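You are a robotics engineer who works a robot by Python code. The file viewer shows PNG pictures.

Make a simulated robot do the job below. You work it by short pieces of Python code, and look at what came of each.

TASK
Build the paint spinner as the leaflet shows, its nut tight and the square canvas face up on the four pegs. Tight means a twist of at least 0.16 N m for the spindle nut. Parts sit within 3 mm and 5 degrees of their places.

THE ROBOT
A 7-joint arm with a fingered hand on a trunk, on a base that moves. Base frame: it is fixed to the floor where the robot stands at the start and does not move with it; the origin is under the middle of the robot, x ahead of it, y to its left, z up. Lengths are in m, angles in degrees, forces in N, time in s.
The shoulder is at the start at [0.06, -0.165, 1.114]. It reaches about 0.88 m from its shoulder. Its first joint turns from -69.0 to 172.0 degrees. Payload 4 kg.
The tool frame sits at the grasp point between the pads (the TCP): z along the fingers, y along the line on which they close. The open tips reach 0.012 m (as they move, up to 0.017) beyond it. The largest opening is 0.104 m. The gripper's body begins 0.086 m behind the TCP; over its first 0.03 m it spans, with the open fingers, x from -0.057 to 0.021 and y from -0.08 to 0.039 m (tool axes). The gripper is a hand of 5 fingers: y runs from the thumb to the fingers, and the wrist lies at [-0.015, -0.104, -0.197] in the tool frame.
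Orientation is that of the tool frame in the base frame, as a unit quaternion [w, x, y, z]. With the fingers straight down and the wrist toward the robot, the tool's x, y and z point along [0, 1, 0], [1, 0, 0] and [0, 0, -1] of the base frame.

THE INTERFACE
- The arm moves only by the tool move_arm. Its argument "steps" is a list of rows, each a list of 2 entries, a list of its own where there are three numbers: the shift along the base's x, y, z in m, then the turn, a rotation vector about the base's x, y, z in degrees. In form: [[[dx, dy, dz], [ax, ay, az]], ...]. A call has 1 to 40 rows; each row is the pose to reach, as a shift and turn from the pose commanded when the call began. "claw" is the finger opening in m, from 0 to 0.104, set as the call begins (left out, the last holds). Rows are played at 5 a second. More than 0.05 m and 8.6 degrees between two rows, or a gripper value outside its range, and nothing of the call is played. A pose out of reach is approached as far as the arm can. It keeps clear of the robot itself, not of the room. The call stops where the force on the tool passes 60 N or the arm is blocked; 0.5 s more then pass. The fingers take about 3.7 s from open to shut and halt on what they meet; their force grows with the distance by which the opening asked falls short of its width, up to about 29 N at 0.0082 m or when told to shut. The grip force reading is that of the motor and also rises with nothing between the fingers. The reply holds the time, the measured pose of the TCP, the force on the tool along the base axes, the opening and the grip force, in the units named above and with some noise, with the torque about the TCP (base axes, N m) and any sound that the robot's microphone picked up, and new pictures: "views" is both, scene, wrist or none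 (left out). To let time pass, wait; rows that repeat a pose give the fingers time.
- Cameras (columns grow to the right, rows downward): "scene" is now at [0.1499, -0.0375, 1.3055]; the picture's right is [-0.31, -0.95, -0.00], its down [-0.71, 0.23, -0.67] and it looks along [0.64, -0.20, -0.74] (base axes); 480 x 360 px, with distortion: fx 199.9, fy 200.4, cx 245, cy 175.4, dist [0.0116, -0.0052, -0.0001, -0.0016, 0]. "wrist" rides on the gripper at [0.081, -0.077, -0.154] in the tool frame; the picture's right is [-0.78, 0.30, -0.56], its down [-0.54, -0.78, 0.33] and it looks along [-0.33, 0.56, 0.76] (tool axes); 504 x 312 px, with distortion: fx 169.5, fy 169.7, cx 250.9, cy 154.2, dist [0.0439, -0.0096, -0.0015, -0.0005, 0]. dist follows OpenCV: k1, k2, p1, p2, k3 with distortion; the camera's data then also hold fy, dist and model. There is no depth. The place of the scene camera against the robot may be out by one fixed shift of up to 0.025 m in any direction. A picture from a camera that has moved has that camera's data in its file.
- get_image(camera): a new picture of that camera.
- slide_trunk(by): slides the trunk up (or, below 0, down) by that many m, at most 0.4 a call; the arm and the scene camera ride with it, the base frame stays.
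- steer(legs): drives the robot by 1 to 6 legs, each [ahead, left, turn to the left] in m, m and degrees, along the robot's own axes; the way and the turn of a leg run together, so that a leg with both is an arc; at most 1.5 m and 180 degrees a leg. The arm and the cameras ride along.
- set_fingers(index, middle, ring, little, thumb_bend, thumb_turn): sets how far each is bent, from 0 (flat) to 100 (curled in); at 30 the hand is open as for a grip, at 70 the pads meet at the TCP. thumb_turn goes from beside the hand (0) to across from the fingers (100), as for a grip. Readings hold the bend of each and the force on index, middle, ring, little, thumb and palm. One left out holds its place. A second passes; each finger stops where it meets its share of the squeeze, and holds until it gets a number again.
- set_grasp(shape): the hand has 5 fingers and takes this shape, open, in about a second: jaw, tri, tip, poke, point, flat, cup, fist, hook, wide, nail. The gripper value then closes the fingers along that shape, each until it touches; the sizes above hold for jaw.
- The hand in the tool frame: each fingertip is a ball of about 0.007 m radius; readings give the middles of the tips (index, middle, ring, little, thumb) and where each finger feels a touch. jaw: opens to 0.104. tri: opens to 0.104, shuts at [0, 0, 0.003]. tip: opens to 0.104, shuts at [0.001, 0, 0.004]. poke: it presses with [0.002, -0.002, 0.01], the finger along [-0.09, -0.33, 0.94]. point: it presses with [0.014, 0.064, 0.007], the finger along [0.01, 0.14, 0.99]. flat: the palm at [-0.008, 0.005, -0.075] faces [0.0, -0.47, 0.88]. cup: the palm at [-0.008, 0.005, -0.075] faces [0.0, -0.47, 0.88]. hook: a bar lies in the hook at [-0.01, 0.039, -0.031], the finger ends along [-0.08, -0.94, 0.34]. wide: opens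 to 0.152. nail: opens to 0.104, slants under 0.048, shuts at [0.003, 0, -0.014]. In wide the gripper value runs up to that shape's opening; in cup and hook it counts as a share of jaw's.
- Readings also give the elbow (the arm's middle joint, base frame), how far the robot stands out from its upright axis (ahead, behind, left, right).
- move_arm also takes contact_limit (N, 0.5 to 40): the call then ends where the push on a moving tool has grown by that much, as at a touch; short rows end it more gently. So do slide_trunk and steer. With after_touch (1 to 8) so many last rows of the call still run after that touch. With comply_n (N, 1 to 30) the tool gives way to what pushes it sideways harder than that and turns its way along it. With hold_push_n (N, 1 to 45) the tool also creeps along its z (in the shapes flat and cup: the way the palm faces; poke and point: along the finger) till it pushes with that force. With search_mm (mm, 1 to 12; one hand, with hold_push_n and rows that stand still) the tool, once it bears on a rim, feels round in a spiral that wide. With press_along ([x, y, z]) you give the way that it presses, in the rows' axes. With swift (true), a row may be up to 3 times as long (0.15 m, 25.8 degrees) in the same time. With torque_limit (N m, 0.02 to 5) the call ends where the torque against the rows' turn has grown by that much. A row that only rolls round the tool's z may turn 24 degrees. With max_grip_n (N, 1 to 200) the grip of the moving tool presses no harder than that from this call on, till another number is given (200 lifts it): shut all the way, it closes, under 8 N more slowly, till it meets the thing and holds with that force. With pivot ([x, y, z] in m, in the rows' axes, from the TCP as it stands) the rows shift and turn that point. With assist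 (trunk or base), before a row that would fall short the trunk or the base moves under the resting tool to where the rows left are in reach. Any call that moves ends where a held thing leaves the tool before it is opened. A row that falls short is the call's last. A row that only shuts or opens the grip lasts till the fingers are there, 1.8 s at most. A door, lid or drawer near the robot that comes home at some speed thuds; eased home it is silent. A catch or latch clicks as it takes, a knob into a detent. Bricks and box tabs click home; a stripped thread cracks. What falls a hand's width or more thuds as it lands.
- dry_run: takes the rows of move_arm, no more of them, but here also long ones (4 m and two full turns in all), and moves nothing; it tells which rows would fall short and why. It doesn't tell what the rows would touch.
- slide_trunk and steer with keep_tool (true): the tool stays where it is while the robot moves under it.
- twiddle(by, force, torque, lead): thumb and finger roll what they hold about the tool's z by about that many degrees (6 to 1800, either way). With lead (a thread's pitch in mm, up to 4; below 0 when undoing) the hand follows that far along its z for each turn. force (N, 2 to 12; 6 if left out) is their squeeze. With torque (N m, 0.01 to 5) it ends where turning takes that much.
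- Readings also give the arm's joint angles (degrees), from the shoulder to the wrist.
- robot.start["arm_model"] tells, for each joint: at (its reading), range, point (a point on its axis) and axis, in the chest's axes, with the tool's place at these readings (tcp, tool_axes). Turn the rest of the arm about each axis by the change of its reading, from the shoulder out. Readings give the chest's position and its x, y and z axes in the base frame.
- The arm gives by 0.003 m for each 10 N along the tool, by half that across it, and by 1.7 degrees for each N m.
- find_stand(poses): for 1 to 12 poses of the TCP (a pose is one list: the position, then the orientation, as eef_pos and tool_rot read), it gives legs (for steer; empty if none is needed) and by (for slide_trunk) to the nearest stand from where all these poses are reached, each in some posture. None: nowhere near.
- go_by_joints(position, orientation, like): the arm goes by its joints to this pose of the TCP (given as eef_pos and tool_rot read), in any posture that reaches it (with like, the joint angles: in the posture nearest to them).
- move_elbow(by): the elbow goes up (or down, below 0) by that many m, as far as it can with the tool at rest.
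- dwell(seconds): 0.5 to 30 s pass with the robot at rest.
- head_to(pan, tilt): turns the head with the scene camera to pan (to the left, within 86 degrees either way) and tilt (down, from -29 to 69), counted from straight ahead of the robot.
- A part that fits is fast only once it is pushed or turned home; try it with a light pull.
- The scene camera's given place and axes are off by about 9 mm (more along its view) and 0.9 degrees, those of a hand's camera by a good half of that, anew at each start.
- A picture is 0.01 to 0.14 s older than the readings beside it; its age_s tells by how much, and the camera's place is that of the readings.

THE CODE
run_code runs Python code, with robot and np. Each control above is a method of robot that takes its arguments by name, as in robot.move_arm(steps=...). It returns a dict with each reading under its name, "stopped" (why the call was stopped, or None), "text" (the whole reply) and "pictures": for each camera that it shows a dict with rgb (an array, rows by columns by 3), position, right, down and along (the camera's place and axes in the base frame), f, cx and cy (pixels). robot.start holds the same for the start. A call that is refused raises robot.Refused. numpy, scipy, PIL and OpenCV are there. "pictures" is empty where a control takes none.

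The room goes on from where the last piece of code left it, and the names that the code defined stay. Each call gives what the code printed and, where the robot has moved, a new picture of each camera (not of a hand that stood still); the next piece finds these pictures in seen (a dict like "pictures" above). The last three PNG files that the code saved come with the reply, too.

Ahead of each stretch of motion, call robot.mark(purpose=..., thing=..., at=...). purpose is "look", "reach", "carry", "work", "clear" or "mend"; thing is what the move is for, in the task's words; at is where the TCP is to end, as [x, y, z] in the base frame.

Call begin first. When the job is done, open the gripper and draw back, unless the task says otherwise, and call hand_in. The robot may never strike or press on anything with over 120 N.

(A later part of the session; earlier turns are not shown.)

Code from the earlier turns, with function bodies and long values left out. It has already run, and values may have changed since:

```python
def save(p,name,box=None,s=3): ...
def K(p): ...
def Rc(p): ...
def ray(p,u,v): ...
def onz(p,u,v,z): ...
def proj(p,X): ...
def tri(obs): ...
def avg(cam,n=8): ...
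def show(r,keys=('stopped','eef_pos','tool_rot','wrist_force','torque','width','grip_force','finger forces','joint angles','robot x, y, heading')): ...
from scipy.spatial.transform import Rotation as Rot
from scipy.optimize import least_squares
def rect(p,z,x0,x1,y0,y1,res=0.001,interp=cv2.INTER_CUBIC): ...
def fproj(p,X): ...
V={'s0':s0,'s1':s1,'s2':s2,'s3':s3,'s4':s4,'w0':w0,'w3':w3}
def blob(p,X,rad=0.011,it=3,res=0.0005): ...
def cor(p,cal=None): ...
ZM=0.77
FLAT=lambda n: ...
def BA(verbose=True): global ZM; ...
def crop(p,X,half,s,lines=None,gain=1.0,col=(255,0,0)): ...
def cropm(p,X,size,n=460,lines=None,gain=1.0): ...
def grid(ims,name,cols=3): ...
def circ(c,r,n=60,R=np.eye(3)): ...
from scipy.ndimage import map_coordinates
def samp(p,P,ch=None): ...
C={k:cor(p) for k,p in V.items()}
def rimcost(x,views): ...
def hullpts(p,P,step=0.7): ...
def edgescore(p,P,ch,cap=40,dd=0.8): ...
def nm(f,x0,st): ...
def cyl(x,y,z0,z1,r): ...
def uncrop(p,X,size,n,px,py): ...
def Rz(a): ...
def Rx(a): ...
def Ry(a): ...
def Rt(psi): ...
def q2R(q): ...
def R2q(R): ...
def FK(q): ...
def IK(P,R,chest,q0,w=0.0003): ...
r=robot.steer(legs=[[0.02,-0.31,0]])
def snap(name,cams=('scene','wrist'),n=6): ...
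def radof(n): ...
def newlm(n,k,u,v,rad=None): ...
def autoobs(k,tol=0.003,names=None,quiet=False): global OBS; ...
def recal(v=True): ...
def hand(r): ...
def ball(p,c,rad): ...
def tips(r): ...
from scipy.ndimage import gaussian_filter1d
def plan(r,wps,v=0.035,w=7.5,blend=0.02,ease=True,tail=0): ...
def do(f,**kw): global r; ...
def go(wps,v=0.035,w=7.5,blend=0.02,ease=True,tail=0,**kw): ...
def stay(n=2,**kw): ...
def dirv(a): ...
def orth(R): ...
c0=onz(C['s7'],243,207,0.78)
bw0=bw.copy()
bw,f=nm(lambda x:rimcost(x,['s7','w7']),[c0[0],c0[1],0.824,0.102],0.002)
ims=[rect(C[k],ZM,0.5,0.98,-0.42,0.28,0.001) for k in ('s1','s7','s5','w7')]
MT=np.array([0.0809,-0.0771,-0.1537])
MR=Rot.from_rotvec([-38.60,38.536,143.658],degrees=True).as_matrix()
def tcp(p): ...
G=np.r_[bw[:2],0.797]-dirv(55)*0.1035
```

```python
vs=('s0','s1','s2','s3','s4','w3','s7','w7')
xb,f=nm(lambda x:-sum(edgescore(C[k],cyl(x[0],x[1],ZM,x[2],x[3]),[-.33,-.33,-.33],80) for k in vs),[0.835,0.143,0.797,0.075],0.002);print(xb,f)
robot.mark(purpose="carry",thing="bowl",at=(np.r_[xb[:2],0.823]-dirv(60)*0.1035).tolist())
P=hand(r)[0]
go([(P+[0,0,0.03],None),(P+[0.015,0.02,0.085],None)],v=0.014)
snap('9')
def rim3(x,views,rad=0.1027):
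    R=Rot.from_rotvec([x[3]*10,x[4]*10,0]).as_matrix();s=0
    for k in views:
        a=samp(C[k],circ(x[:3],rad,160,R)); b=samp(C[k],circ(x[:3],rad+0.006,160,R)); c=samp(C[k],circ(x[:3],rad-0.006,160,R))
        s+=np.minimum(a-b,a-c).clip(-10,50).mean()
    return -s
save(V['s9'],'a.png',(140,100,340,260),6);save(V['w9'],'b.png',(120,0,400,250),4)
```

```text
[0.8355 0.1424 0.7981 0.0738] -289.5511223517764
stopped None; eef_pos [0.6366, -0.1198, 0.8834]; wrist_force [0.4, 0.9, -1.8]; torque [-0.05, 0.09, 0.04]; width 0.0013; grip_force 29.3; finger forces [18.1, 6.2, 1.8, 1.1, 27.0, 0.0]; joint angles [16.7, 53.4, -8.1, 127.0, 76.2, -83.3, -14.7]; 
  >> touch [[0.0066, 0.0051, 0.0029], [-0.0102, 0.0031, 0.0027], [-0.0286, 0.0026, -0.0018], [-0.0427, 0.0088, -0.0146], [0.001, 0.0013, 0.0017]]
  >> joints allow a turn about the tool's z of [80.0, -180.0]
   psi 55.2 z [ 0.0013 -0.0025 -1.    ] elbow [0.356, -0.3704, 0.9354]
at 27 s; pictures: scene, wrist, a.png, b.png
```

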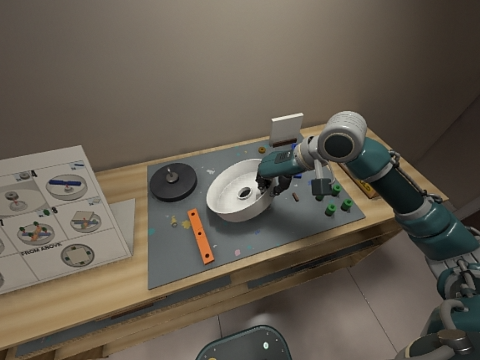

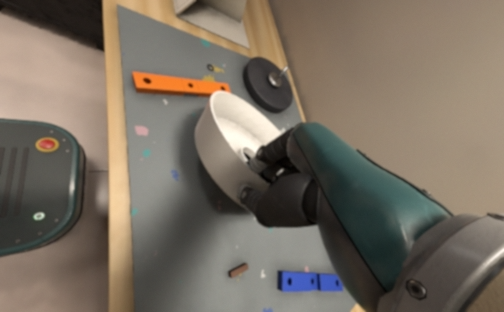

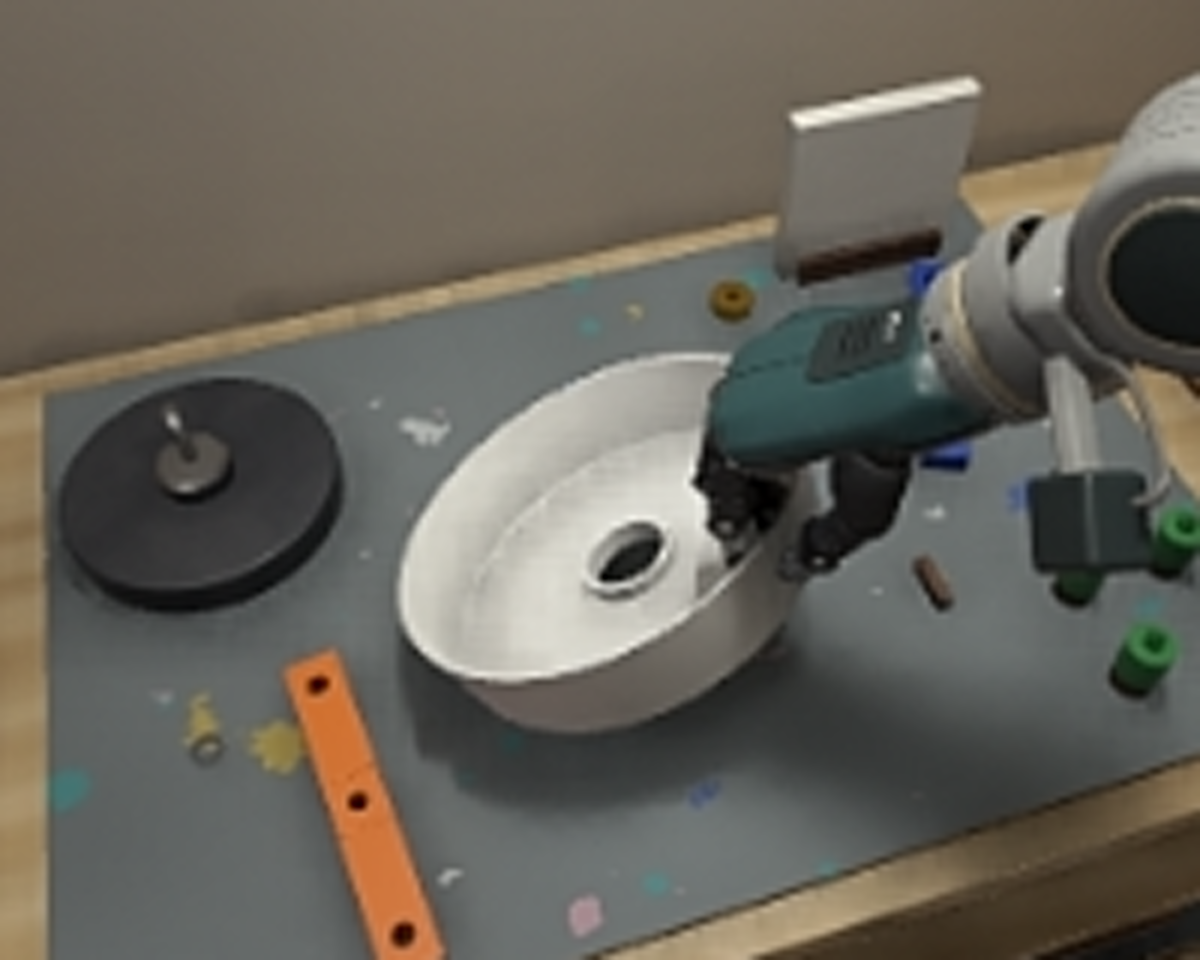

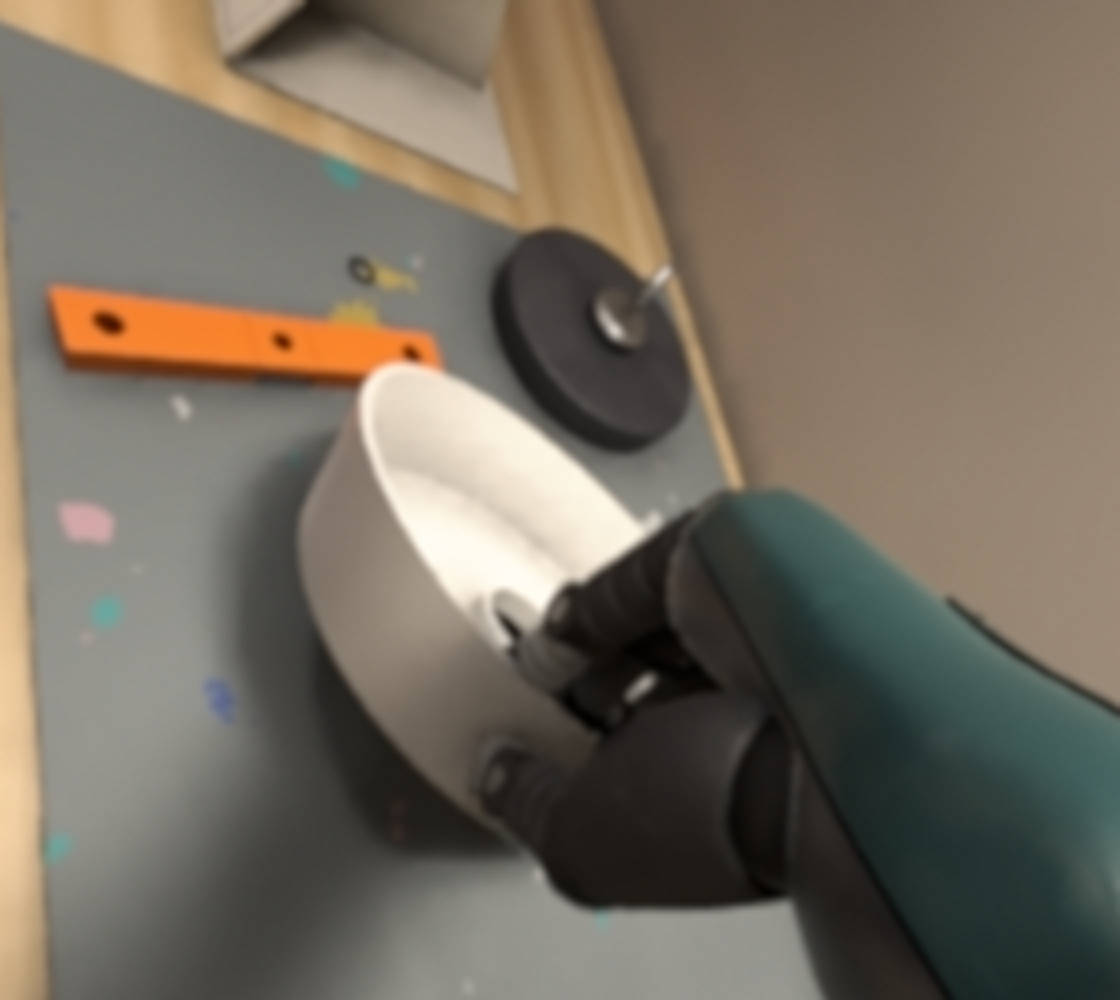

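```python
def fitbowl(views,inits):
    res=[nm(lambda x:rim3(x,views),x0,0.003) for x0 in inits]
    res.sort(key=lambda a:a[1]);x=res[0][0];R=Rot.from_rotvec([x[3]*10,x[4]*10,0]).as_matrix()
    print([round(a[1],1) for a in res]);return x,R
def bowllines(x,R): return [circ(x[:3],0.1035,60,R),circ(x[:3]-R[:,2]*0.05,0.101,60,R),circ(x[:3]-R[:,2]*0.042,0.022,40,R)]
P,R=hand(r);inits=[]
for t in (18,24,30):
    for yaw in (48,55):
        rv=np.radians(t)*dirv(yaw+90);c=P+Rot.from_rotvec(rv).as_matrix()@(dirv(yaw)*0.1035+[0,0,0.025]);inits.append(np.r_[c,rv[:2]/10])
x,Rb=fitbowl(['s9','w9'],inits);print(x,Rb[:,2],np.degrees(np.arccos(Rb[2,2])),np.degrees(np.arctan2(Rb[1,2],Rb[0,2])))
print('low',bowllines(x,Rb)[1][:,2].min(), 'in tool',R.T@(x[:3]-P),R.T@Rb[:,2]);print(r['fingertips'])
grid([cropm(C[k],x[:3],0.3,690,lines=bowllines(x,Rb)) for k in ('s9','w9')],'a.png',2)
```

```text
[np.float64(-0.1), np.float64(0.6), np.float64(2.2), np.float64(3.9), np.float64(4.0), np.float64(4.2)]
[ 0.7082 -0.0458  0.8689 -0.0276  0.0287] [0.2795 0.269  0.9217] 22.824093178318236 43.90270775406643
low 0.7836512370760627 in tool [-0.0165  0.1016  0.0144] [-0.0783  0.3792 -0.922 ]
[[0.0064, 0.0096, 0.0041], [-0.0107, 0.0063, 0.0041], [-0.027, 0.0079, -0.001], [-0.0433, 0.0147, -0.0132], [0.0015, -0.003, 0.0013]]
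at 27 s; pictures: a.png
```

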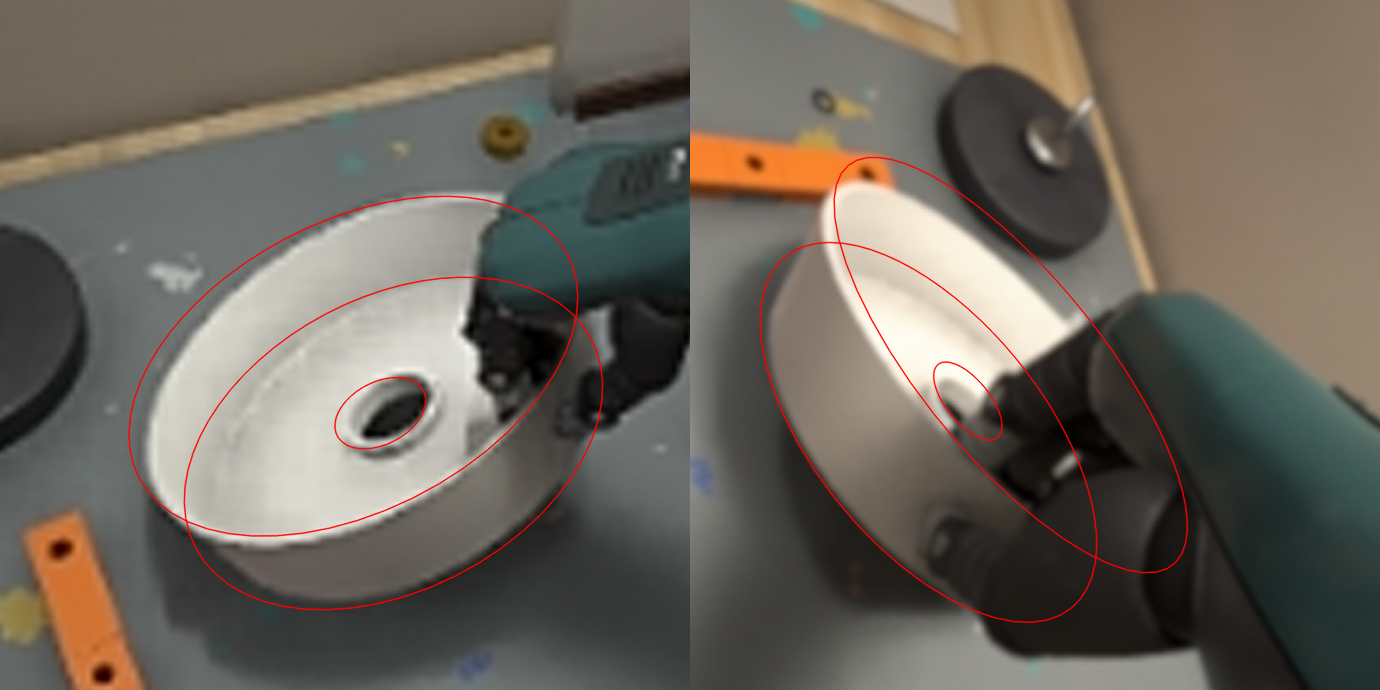

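```python
def curvedist(uvs,q):
    a=q[:-1];d=np.diff(q,axis=0);out=[]
    for u in uvs:
        t=np.clip(((u-a)*d).sum(1)/(d*d).sum(1),0,1);e=u-(a+d*t[:,None]);i=np.argmin((e*e).sum(1))
        out.append((e[i,0]*d[i,1]-e[i,1]*d[i,0])/np.linalg.norm(d[i]))
    return np.array(out)
pk={'s9':[(149,450),(160,395),(215,312),(290,245),(380,205),(470,195),(170,510),(250,542),(350,525),(450,475),(520,420)],'w9':[(828,215),(850,185),(900,192),(980,245),(1055,322),(845,280),(890,355),(950,430)]}
pk={k:[uncrop(C[k],x[:3],0.3,690,*q) for q in v] for k,v in pk.items()}
def Rxy(x): return Rot.from_rotvec([x[3]*10,x[4]*10,0]).as_matrix()
s=least_squares(lambda x:np.concatenate([curvedist(pk[k],fproj(C[k],circ(x[:3],0.1035,200,Rxy(x)))) for k in pk]),x,x_scale=0.001);print(s.x,s.fun.round(1))
x,Rb=fitbowl(['s9','w9'],[s.x]);print(x,Rb[:,2],np.degrees(np.arccos(Rb[2,2])),np.degrees(np.arctan2(Rb[1,2],Rb[0,2])))
print('low',bowllines(x,Rb)[1][:,2].min(), 'in tool',R.T@(x[:3]-P),R.T@Rb[:,2])
grid([cropm(C[k],x[:3],0.3,690,lines=bowllines(x,Rb)) for k in ('s9','w9')],'a.png',2)
```

```text
[ 0.7088 -0.0495  0.8627 -0.036   0.0312] [ 0.  -0.2 -0.4 -1.1 -0.8 -0.2  0.   0.2  0.5  0.2 -0.6 -0.2 -0.1 -0.6  0.1  1.7 -0.2  0.  -0. ]
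[np.float64(-5.6)]
[ 0.7089 -0.0525  0.8625 -0.0368  0.0328] [0.3147 0.3534 0.881 ] 28.241554216038175 48.314970593107766
low 0.7706891157945788 in tool [-0.0209  0.0966  0.0208] [-0.0589  0.4686 -0.8814]
at 27 s; pictures: a.png
```

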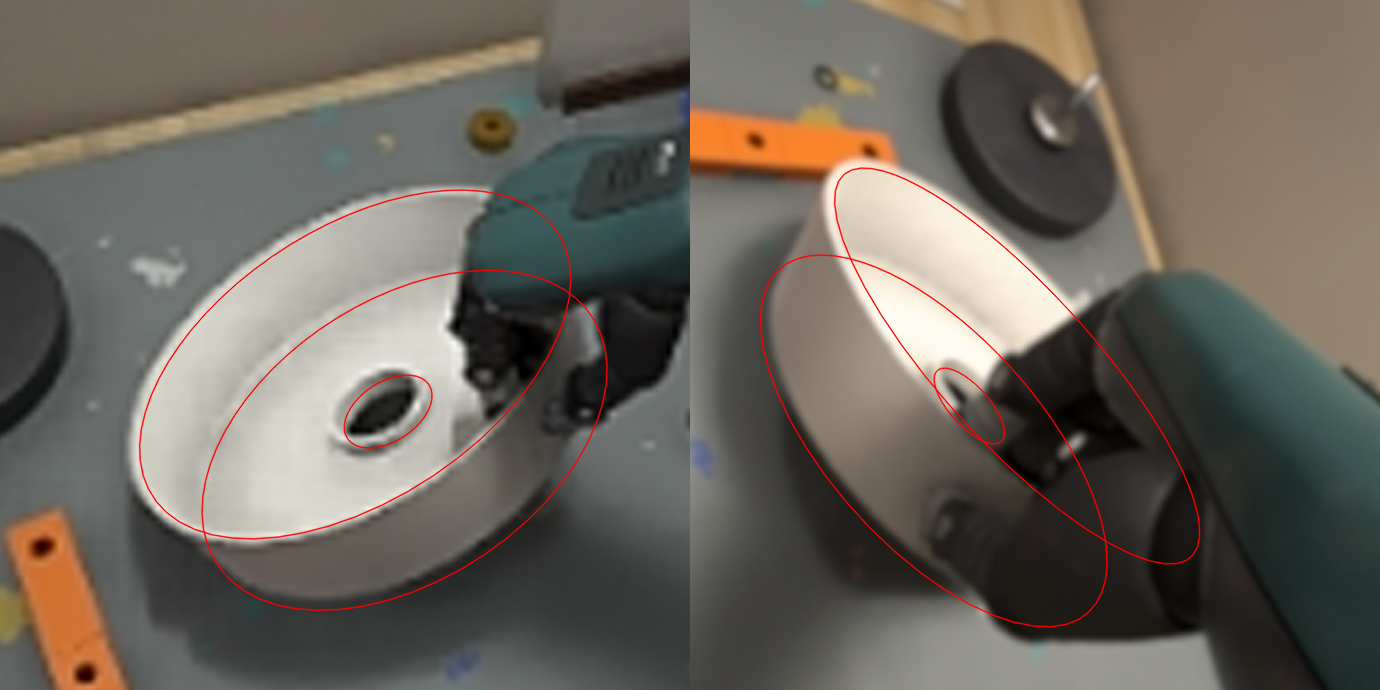

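```python
Rb=Rxy(s.x);P,R=hand(r)
def align(n,t=np.array([0,0,1.]),k=1):
    a=np.cross(n,t);ang=np.arctan2(np.linalg.norm(a),n@t);return Rot.from_rotvec(a/np.linalg.norm(a)*ang*k).as_matrix()
D=align(Rb[:,2],k=1.1)
Bc=R.T@(s.x[:3]-P);Bn=R.T@Rb[:,2]
wp=[(P+[0.02,0.02,0.035],D@R)]
print(robot.dry_run(steps=plan(r,wp,w=3.5))['text'])
go(wp,w=3.5,tail=1)
snap('10')
P,R=hand(r);c=P+R@Bc
Rb=align(np.array([0,0,1.]),R@Bn)
grid([cropm(C[k],c,0.3,690,lines=bowllines(c,Rb)) for k in ('s10','w10')],'a.png',2)
```

```text
every row is in reach
fingertips at the last pose, as now bent (base frame): [[0.656, -0.086, 0.92], [0.67, -0.099, 0.92], [0.682, -0.109, 0.925], [0.694, -0.118, 0.939], [0.654, -0.099, 0.916]]
stopped None; eef_pos [0.6562, -0.0991, 0.9184]; wrist_force [0.8, -0.5, -2.2]; torque [-0.13, 0.17, -0.05]; width 0.0012; grip_force 28.9; finger forces [19.3, 6.5, 1.9, 0.6, 28.9, 0.1]; joint angles [-2.4, 43.1, 12.3, 128.1, 86.7, -63.4, -34.4]; 
  >> touch [[0.0059, 0.0054, 0.0032], [-0.0086, 0.0019, 0.002], [-0.0262, 0.0004, -0.0029], [-0.0416, 0.0062, -0.0136], [0.0011, 0.0011, 0.0038]]
  >> joints allow a turn about the tool's z of [50.0, -180.0]
   psi 56.3 z [ 0.3305  0.3781 -0.8648] elbow [0.2851, -0.3347, 0.8793]
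at 30 s; pictures: scene, wrist, a.png
```

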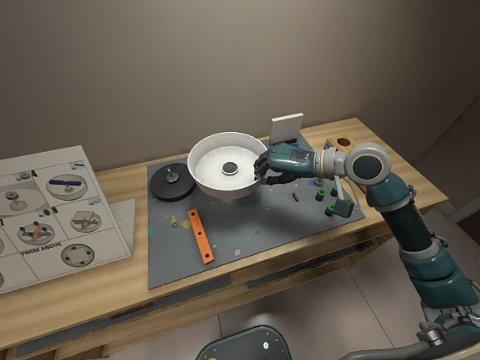

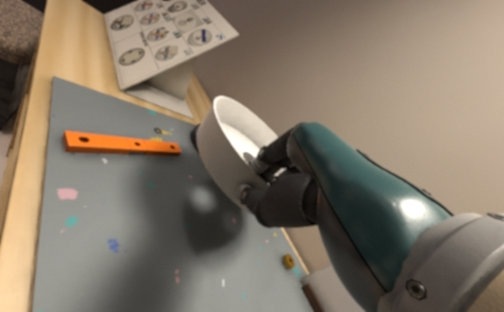

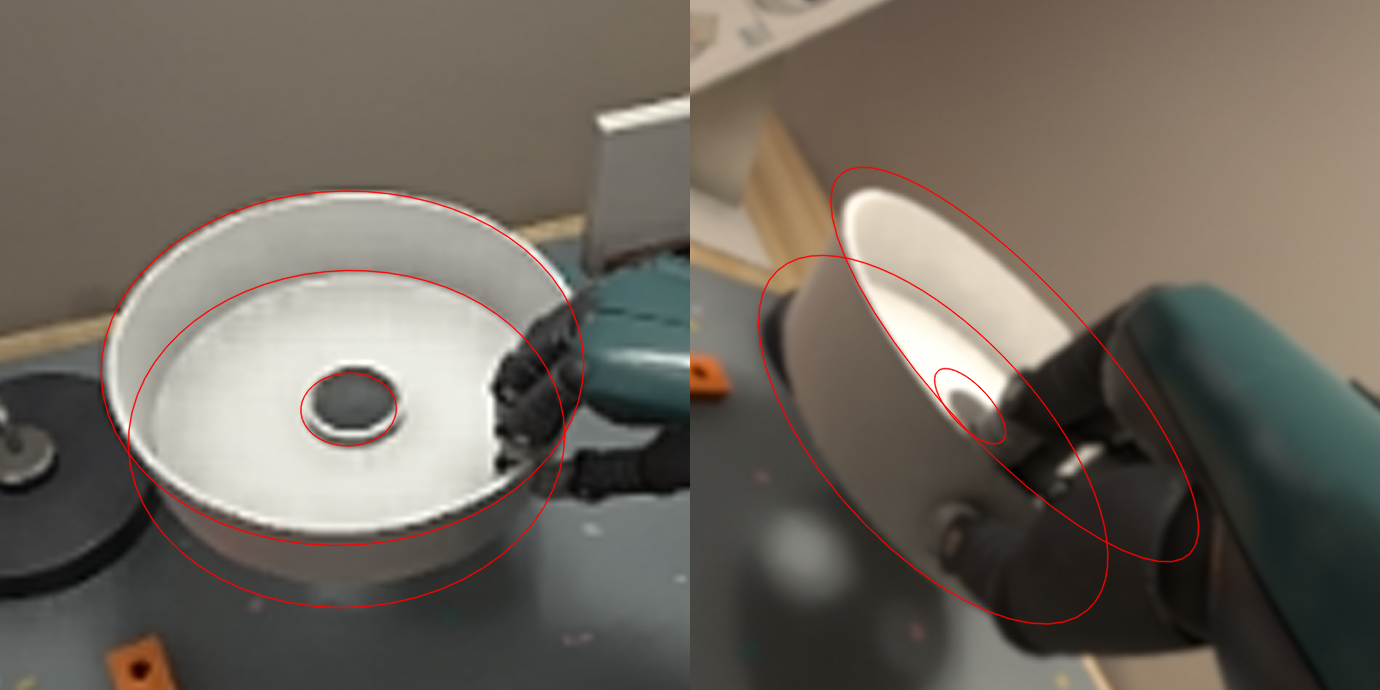

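```python
def edgefit(model,x0,rng=(6,4,2.5,2),ch=(.33,.33,.33),thr=6,prior=None,fs=0.4,verbose=False):
    # model(x) -> list of (view, points3d, inner points3d, polarity[, ch]); polarity +1: inside brighter, 0: either
    x=np.array(x0,float)
    for rg in rng:
        T=[]
        for m in model(x):
            k,Pp,Pi,pol=m[:4];p=C[k];im=p['rgb'].astype(float)@np.array(m[4] if len(m)>4 else ch)
            q=fproj(p,Pp);t=np.gradient(q,axis=0);n=np.stack([t[:,1],-t[:,0]],1);n/=np.linalg.norm(n,axis=1)[:,None]+1e-9
            n*=np.sign(((q-fproj(p,Pi))*n).sum(1))[:,None]
            ds=np.arange(-rg-0.5,rg+0.51,0.125);S=q[:,None]+n[:,None]*ds[None,:,None]
            I=map_coordinates(im,[S[...,1],S[...,0]],order=3,mode='nearest');g=-gaussian_filter1d(I,3,axis=1,order=1,mode='nearest')*8
            g=np.abs(g) if pol==0 else g*pol
            j=g.argmax(1);gm=g.max(1);ok=(gm>thr)&(j>3)&(j<len(ds)-4)&(q[:,0]>2)&(q[:,1]>2)&(q[:,0]<im.shape[1]-3)&(q[:,1]<im.shape[0]-3)
            T.append((q+n*ds[j][:,None],n,ok))
        def f(xx):
            e=[((fproj(C[m[0]],m[1])-t)*n).sum(1)[ok] for m,(t,n,ok) in zip(model(xx),T)]
            return np.concatenate(e+([prior(xx)] if prior else []))
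        s=least_squares(f,x,loss='cauchy',f_scale=max(fs,rg/6),x_scale=0.001);x=s.x
    if verbose: print('n',len(s.fun),'inl',(np.abs(s.fun)<0.6).sum(),'med',np.median(np.abs(s.fun)).round(2))
    return x
for vs in (['s7','w7'],['s8','w8'],['s5','w5','s4','s1']):
    print(edgefit(lambda x:[(k,circ(x[:3],x[3],120),x[None,:3],1) for k in vs],np.r_[bw[:3] if vs[0]!='s5' else [0.7419,-0.0829,0.8236],0.105],verbose=True))
def bowlfit(vs,x0,rng=(12,8,6,4,2.5,2)):
    x=edgefit(lambda x:[(k,circ(x[:3],0.1052,120,Rxy(x)),x[None,:3],1) for k in vs],x0,rng,thr=10,verbose=True)
    Rb=Rxy(x);print('rim',x[:3],'n',Rb[:,2],'hole',x[:3]-Rb[:,2]*0.05);return x
rv=Rot.from_matrix(Rb).as_rotvec()
x=bowlfit(['s10','w10'],np.r_[c+[0,0,-0.01],rv[:2]/10+[-0.005,0.005]])
def bowllines(x,R): return [circ(x[:3],0.1052,60,R),circ(x[:3]-R[:,2]*0.05,0.101,60,R),circ(x[:3]-R[:,2]*0.042,0.021,40,R)]
grid([cropm(C[k],c,0.3,690,lines=bowllines(x,Rxy(x))) for k in ('s10','w10')],'a.png',2)
```

```text
n 222 inl 200 med 0.13
[ 0.6793 -0.0538  0.823   0.1058]
n 190 inl 183 med 0.12
[ 0.6787 -0.0537  0.8236  0.1057]
n 423 inl 410 med 0.13
[ 0.7425 -0.0832  0.8233  0.1055]
n 170 inl 163 med 0.14
rim [ 0.7357 -0.0343  0.9439] n [-0.0032 -0.0229  0.9997] hole [ 0.7359 -0.0331  0.894 ]
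at 30 s; pictures: a.png
```

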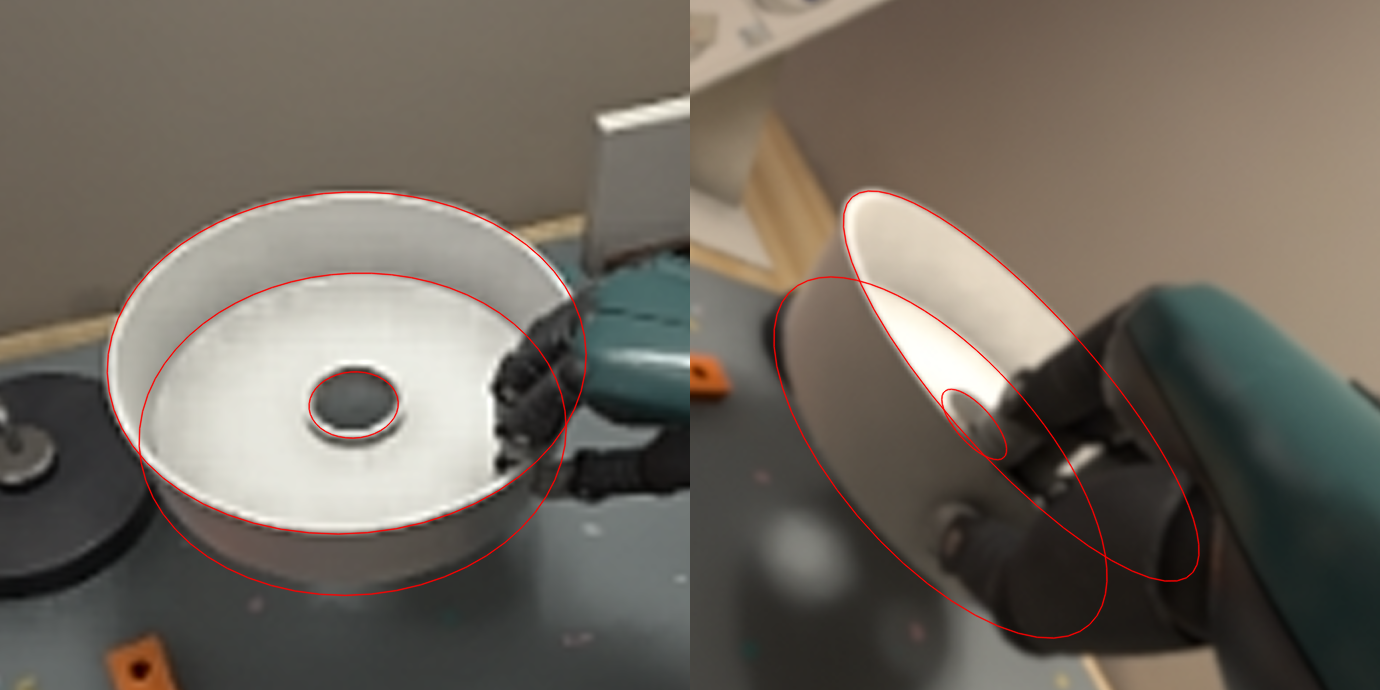

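```python
newlm('teal5','s9',140+590/6,100+326/6,0.012)
for k in ('s7','w8','s9','w9','s10','w10'): autoobs(k)
recal()
def basefit(vs,x0):
    def model(x):
        out=[]
        for k in vs:
            cp=C[k]['position'];a=np.arctan2(x[1]-cp[1],x[0]-cp[0])
            t=a+np.linspace(-1.5,1.5,40);out.append((k,np.stack([x[0]+x[3]*np.cos(t),x[1]+x[3]*np.sin(t),x[2]+0*t],1),x[None,:3],-1))
            t=a+np.pi+np.linspace(-1.2,1.2,40);out.append((k,np.stack([x[0]+x[3]*np.cos(t),x[1]+x[3]*np.sin(t),ZM+0*t],1),x[None,:3],-1))
        return out
    return edgefit(model,x0,(3,2,1.5),verbose=True)
xb=basefit(('s0','s1','s2','s3','s4','w3','s7','w7','w9','s9','s5'),xb);print(xb)
print(basefit(('s10','s9','w9'),xb))
x=bowlfit(['s10','w10'],x,(3,2))
SP=xb[:2].copy()
grid([cropm(C[k],[SP[0],SP[1],0.83],0.08,gain=1.5,lines=[circ([SP[0],SP[1],ZM+0.038],0.02),circ([SP[0],SP[1],ZM+0.078],0.004),circ([SP[0],SP[1],ZM+0.038],0.004)]) for k in ('s2','s3','s4','s5','s9','w9')],'b.png')
```

```text
teal5 [ 0.9119 -0.0982  0.7732] [-6.4842 12.3641 11.9891]
s7 ['bh1', 'oh1', 'oh2', 'oh3', 'white6', 'yell1', 'white7', 'teal5']
w8 ['oh2', 'oh3', 'pink', 'teal1', 'white2']
s9 ['oh1', 'oh2', 'oh3', 'pink', 'teal1', 'white2', 'white6', 'spot2', 'yell1', 'white7', 'teal5']
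w9 ['oh2', 'oh3', 'pink', 'teal1', 'white2', 'spot2']
s10 ['oh1', 'oh2', 'oh3', 'pink', 'pink2', 'teal1', 'teal2', 'white2', 'spot2']
w10 []
rms 0.1814811114829631 ZM 0.7730996494088418 0.004376996063172584
{'scene': array([ 0.0012, -0.0032, -0.0008, -0.0047, -0.0001,  0.0128, -0.0003, -0.0108, -0.0056]), 'wrist': array([ 0.0052, -0.0033,  0.0033, -0.0065,  0.007 , -0.0015])}
sd [0.0006 0.0013 0.0007 0.0008 0.0007 0.0005 0.0004 0.0005 0.0045 0.0024 0.0015 0.0033 0.0008 0.0009 0.0006]
  res w9 oh3 [0.8802 0.6121]
n 842 inl 750 med 0.13
[0.8347 0.1419 0.7989 0.0729]
n 234 inl 220 med 0.14
[0.834  0.1423 0.7993 0.0726]
n 170 inl 163 med 0.12
rim [ 0.7355 -0.0353  0.9436] n [-0.0027 -0.0233  0.9997] hole [ 0.7356 -0.0342  0.8936]
at 30 s; pictures: b.png
```

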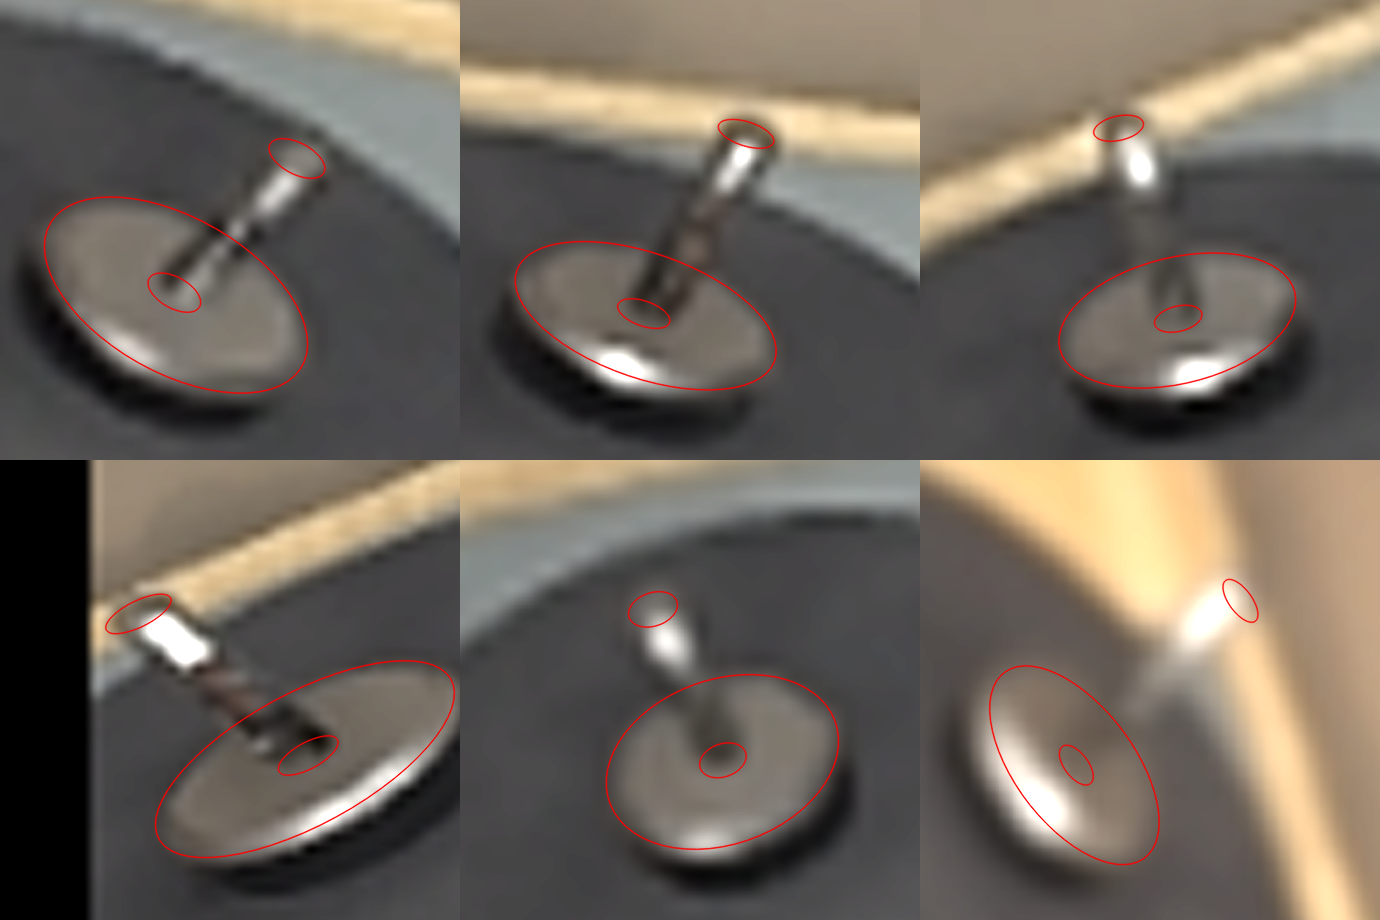

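```python
def place(Pobj,Ptarget,D=np.eye(3)):
    P,R=hand(r); return (np.array(Ptarget)+D@(P-Pobj),D@R)
Rb=Rxy(x);H=x[:3]-Rb[:,2]*0.05;D=Rz(5)@align(Rb[:,2])
wp=[place(H,[SP[0],SP[1],0.885],D),place(H,[SP[0],SP[1],0.823],D)]
print(robot.dry_run(steps=plan(r,wp,v=0.02))['text'])
go(wp,v=0.02,blend=0.015,tail=1)
snap('11')
x=bowlfit(['s11','w11'],[SP[0],SP[1],0.873,0,0])
grid([cropm(C[k],x[:3],0.3,690,lines=bowllines(x,Rxy(x))) for k in ('s11','w11')],'a.png',2)
```

```text
every row is in reach
fingertips at the last pose, as now bent (base frame): [[0.762, 0.083, 0.85], [0.774, 0.073, 0.85], [0.787, 0.062, 0.856], [0.799, 0.055, 0.869], [0.759, 0.071, 0.848]]
stopped None; eef_pos [0.7602, 0.0699, 0.8502]; wrist_force [-0.2, -0.9, -1.4]; torque [-0.13, 0.09, 0.02]; width 0.0012; grip_force 28.9; finger forces [19.7, 5.9, 1.8, 1.2, 28.6, 0.0]; joint angles [22.3, 24.1, -22.9, 108.0, 63.1, -57.2, -32.8]; 
  >> touch [[0.0066, 0.0052, 0.0031], [-0.0093, 0.0014, 0.0022], [-0.0274, 0.0008, -0.0018], [-0.0435, 0.0074, -0.0137], [0.0005, 0.0006, 0.0034]]
  >> joints allow a turn about the tool's z of [80.0, -180.0]
   psi 61.5 z [ 0.2946  0.3885 -0.8731] elbow [0.4138, -0.2321, 0.8397]
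n 160 inl 144 med 0.24
rim [0.8326 0.1421 0.8732] n [ 0.0001 -0.0066  1.    ] hole [0.8326 0.1424 0.8232]
at 33 s; pictures: scene, wrist, a.png
```

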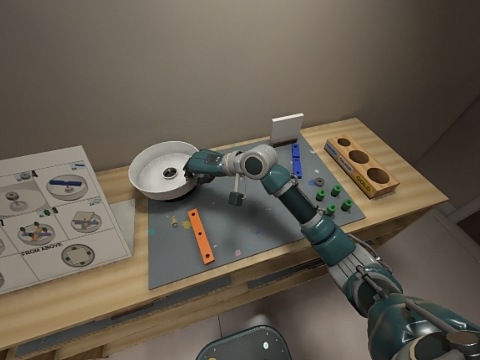

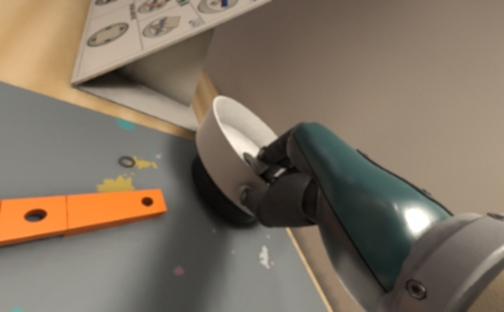

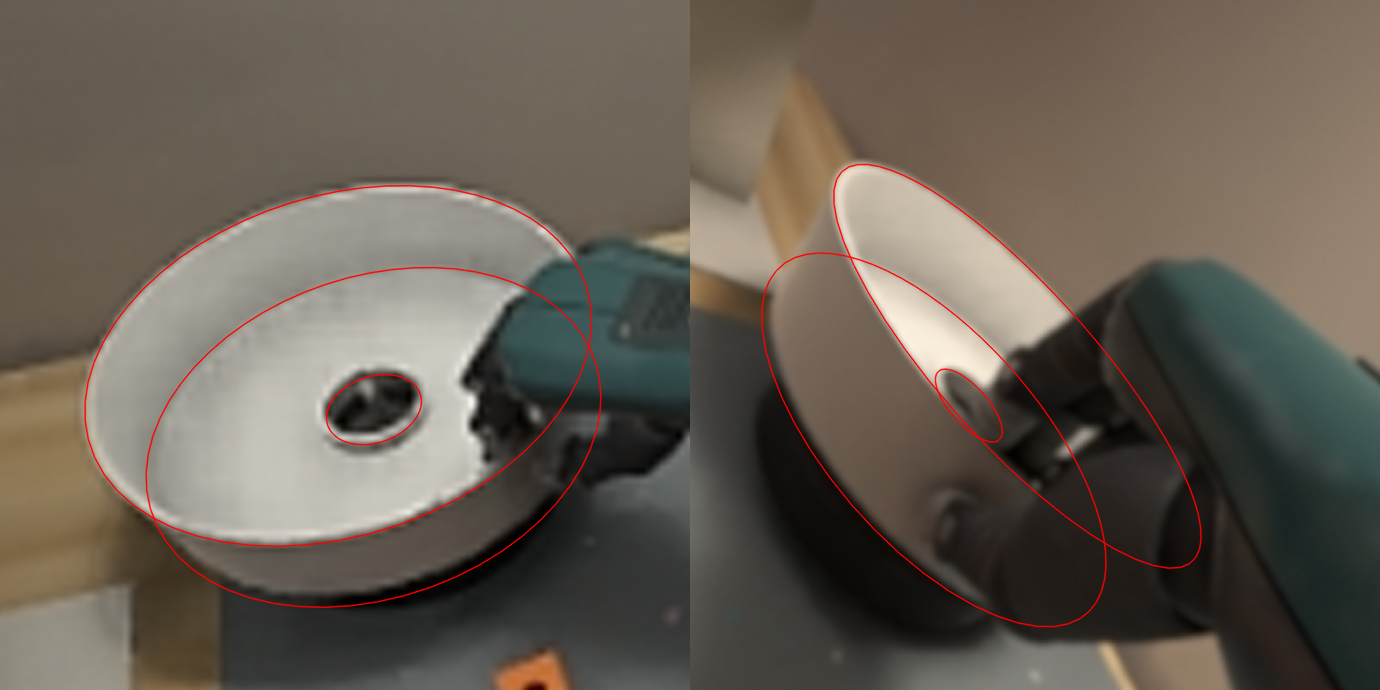

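```python
H=x[:3]-Rxy(x)[:,2]*0.05
go([place(H,[SP[0]+0.0003,SP[1],0.817]),place(H,[SP[0]+0.0003,SP[1],0.796])],v=0.004,blend=0,contact_limit=4,tail=2)
snap('12')
x=bowlfit(['s12','w12'],[SP[0],SP[1],r['eef_pos'][2]+0.023,0,0])
grid([cropm(C[k],x[:3],0.3,690,lines=bowllines(x,Rxy(x))[:1]) for k in ('s12','w12')],'a.png',2)
```

```text
stopped None; eef_pos [0.7628, 0.0706, 0.8245]; wrist_force [-2.0, -1.3, 0.1]; torque [-0.16, 0.11, -0.02]; width 0.0006; grip_force 28.3; finger forces [20.7, 4.9, 2.4, 1.9, 30.6, 0.1]; joint angles [20.7, 23.7, -23.6, 105.1, 64.0, -54.4, -36.7]; 
  >> mean force [-1.33, -0.93, -0.46]
  >> touch [[0.0078, 0.0048, 0.0032], [-0.0103, 0.0009, 0.0021], [-0.0284, 0.0006, -0.0019], [-0.044, 0.0065, -0.0146], [0.0005, -0.0011, 0.0032]]
  >> joints allow a turn about the tool's z of [70.0, -180.0]
   psi 61.5 z [ 0.2946  0.3885 -0.8731] elbow [0.4068, -0.2311, 0.8371]
n 161 inl 158 med 0.13
rim [0.8347 0.1418 0.8487] n [-0.0115 -0.0083  0.9999] hole [0.8353 0.1423 0.7987]
at 35 s; pictures: scene, wrist, a.png
```

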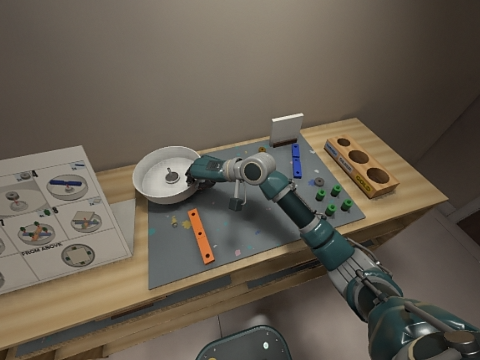

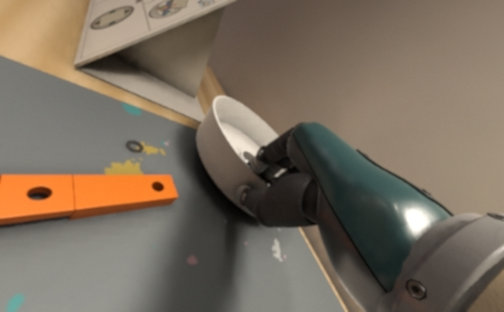

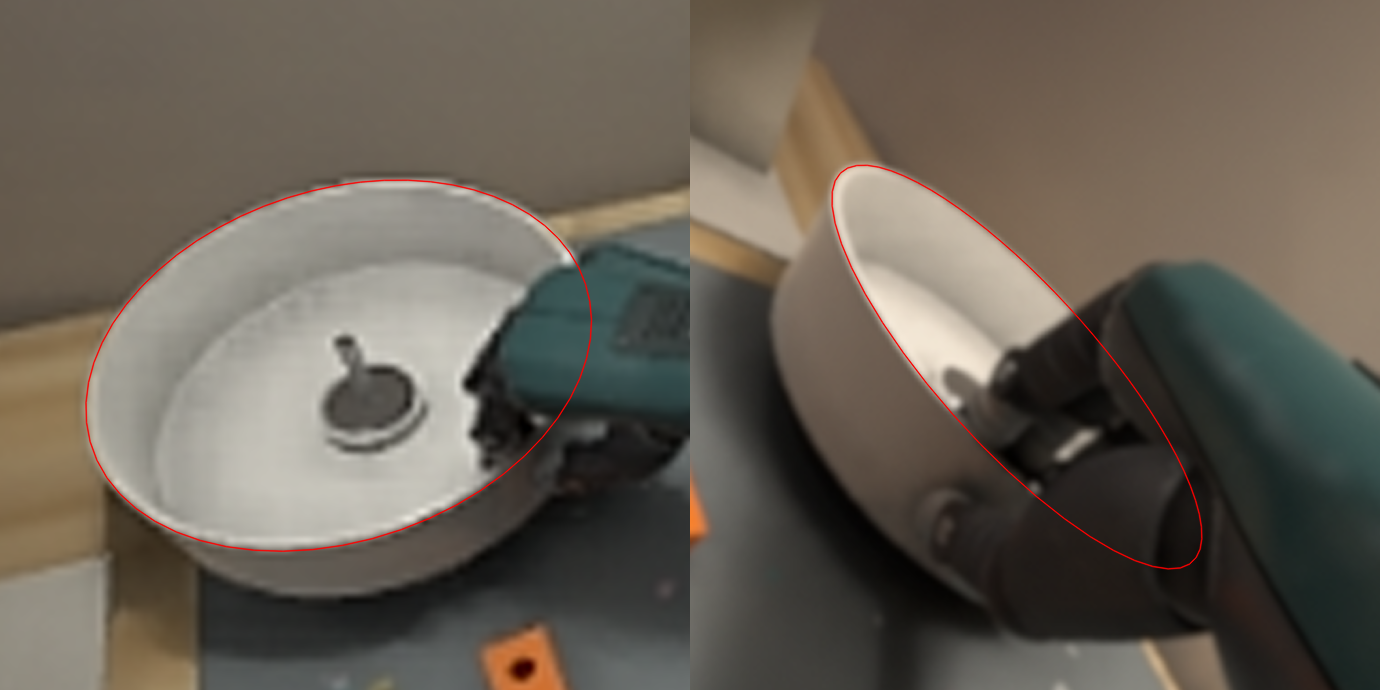

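```python
def cylsil(k,c,z0,z1,rad,pol,ch=None,parts='tbs',n=24):
    cp=C[k]['position'];a=np.arctan2(c[1]-cp[1],c[0]-cp[0]);out=[];ex=() if ch is None else (ch,)
    def arc(t,z): return np.stack([c[0]+rad*np.cos(t),c[1]+rad*np.sin(t),z+0*t],1)
    if 't' in parts: out.append((k,arc(a+np.linspace(-1.5,1.5,n),z1),np.array([[c[0],c[1],z1]]),pol)+ex)
    if 'b' in parts: out.append((k,arc(a+np.pi+np.linspace(-1.5,1.5,n),z0),np.array([[c[0],c[1],z0]]),pol)+ex)
    if 'f' in parts: out.append((k,arc(a+np.pi+np.linspace(-1.2,1.2,n),z1),np.array([[c[0],c[1],z1]]),1))
    if 's' in parts:
        zz=np.linspace(z0,z1,max(3,int((z1-z0)/0.002)))
        for sg in(1,-1): out.append((k,arc(a+sg*np.pi/2+0*zz,zz),np.stack([c[0]+0*zz,c[1]+0*zz,zz],1),pol)+ex)
    return out
GRN=(-.5,1,-.5);BLU=(-.5,-.5,1);ORA=(1,0,-1)
PEG=[]
for (a,b) in (((738,563),(604,383)),((780,535),(676,428)),((785,596),(565,449)),((826,562),(646,495))):
    X,_=tri([(C['s5'],a[0]/3,a[1]/3),(C['w5'],b[0]/3,b[1]/3)])
    xx=edgefit(lambda x:sum([cylsil(k,x,x[2]-0.016,x[2],x[3],1,GRN,'sf') for k in('s1','s5','w5','s7')],[]),[X[0],X[1],0.805,0.011],(3,2,1.5),thr=3,verbose=True);print(X,xx);PEG.append(xx)
X,e=tri([(C['s5'],722/3,537/3),(C['w5'],664/3,367/3),(C['s1'],240+1126/6,135+541/6)]);print('spacer',X,e)
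SPC=edgefit(lambda x:sum([cylsil(k,x,ZM,x[2],x[3],1,ORA,'tb') for k in('s1','s5','w5','w7')],[]),[X[0],X[1],0.783,0.015],(3,2,1.5),thr=2,verbose=True);print(SPC)
X,e=tri([(C['s5'],500/3,504/3),(C['w5'],621/3,113/3),(C['s9'],140+733/6,100+296/6)]);print('nut',X,e)
NUT=edgefit(lambda x:sum([cylsil(k,x,ZM,x[2],x[3],1,ORA,'tb') for k in('s1','s5','w5','s9','w10')],[]),[X[0],X[1],0.783,0.013],(3,2,1.5),thr=3,verbose=True);print(NUT)
def cl(x,z0=None): return [circ(x[:3],x[3]),circ([x[0],x[1],ZM if z0 is None else z0],x[3])]
grid([cropm(C[k],SPC[:3],0.07,345,cl(SPC),1.3) for k in('s1','s5','w5','w7')]+[cropm(C[k],NUT[:3],0.07,345,cl(NUT),1.3) for k in('s5','s9','w5','w10')]+[cropm(C[k],PEG[2][:3],0.08,345,cl(PEG[2],ZM+0.01)+[circ(PEG[2][:3]+[0,0,0.008],0.004)],1.3) for k in('s4','s5','w5','s12')],'a.png',4)
```

```text
n 158 inl 151 med 0.13
[ 0.6446 -0.2948  0.8035] [ 0.6448 -0.2941  0.8065  0.0107]
n 158 inl 152 med 0.13
[ 0.6473 -0.3505  0.8023] [ 0.6468 -0.3491  0.8062  0.0107]
n 160 inl 149 med 0.13
[ 0.5904 -0.2967  0.8015] [ 0.5894 -0.2956  0.8074  0.0112]
n 155 inl 143 med 0.13
[ 0.5924 -0.3523  0.8025] [ 0.5914 -0.3508  0.8068  0.0111]
spacer [ 0.7012 -0.326   0.7827] [array([-0.1, -0.4]), array([-0.1,  0.3]), array([-0.3,  0.1])]
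n 192 inl 157 med 0.26
[ 0.7027 -0.3256  0.784   0.0148]
nut [ 0.8944 -0.1907  0.7887] [array([ 0.1, -0.4]), array([-0.5,  0.5]), array([-0.1, -0.2])]
n 240 inl 172 med 0.27
[ 0.9038 -0.1923  0.7851  0.0109]
at 35 s; pictures: a.png
```

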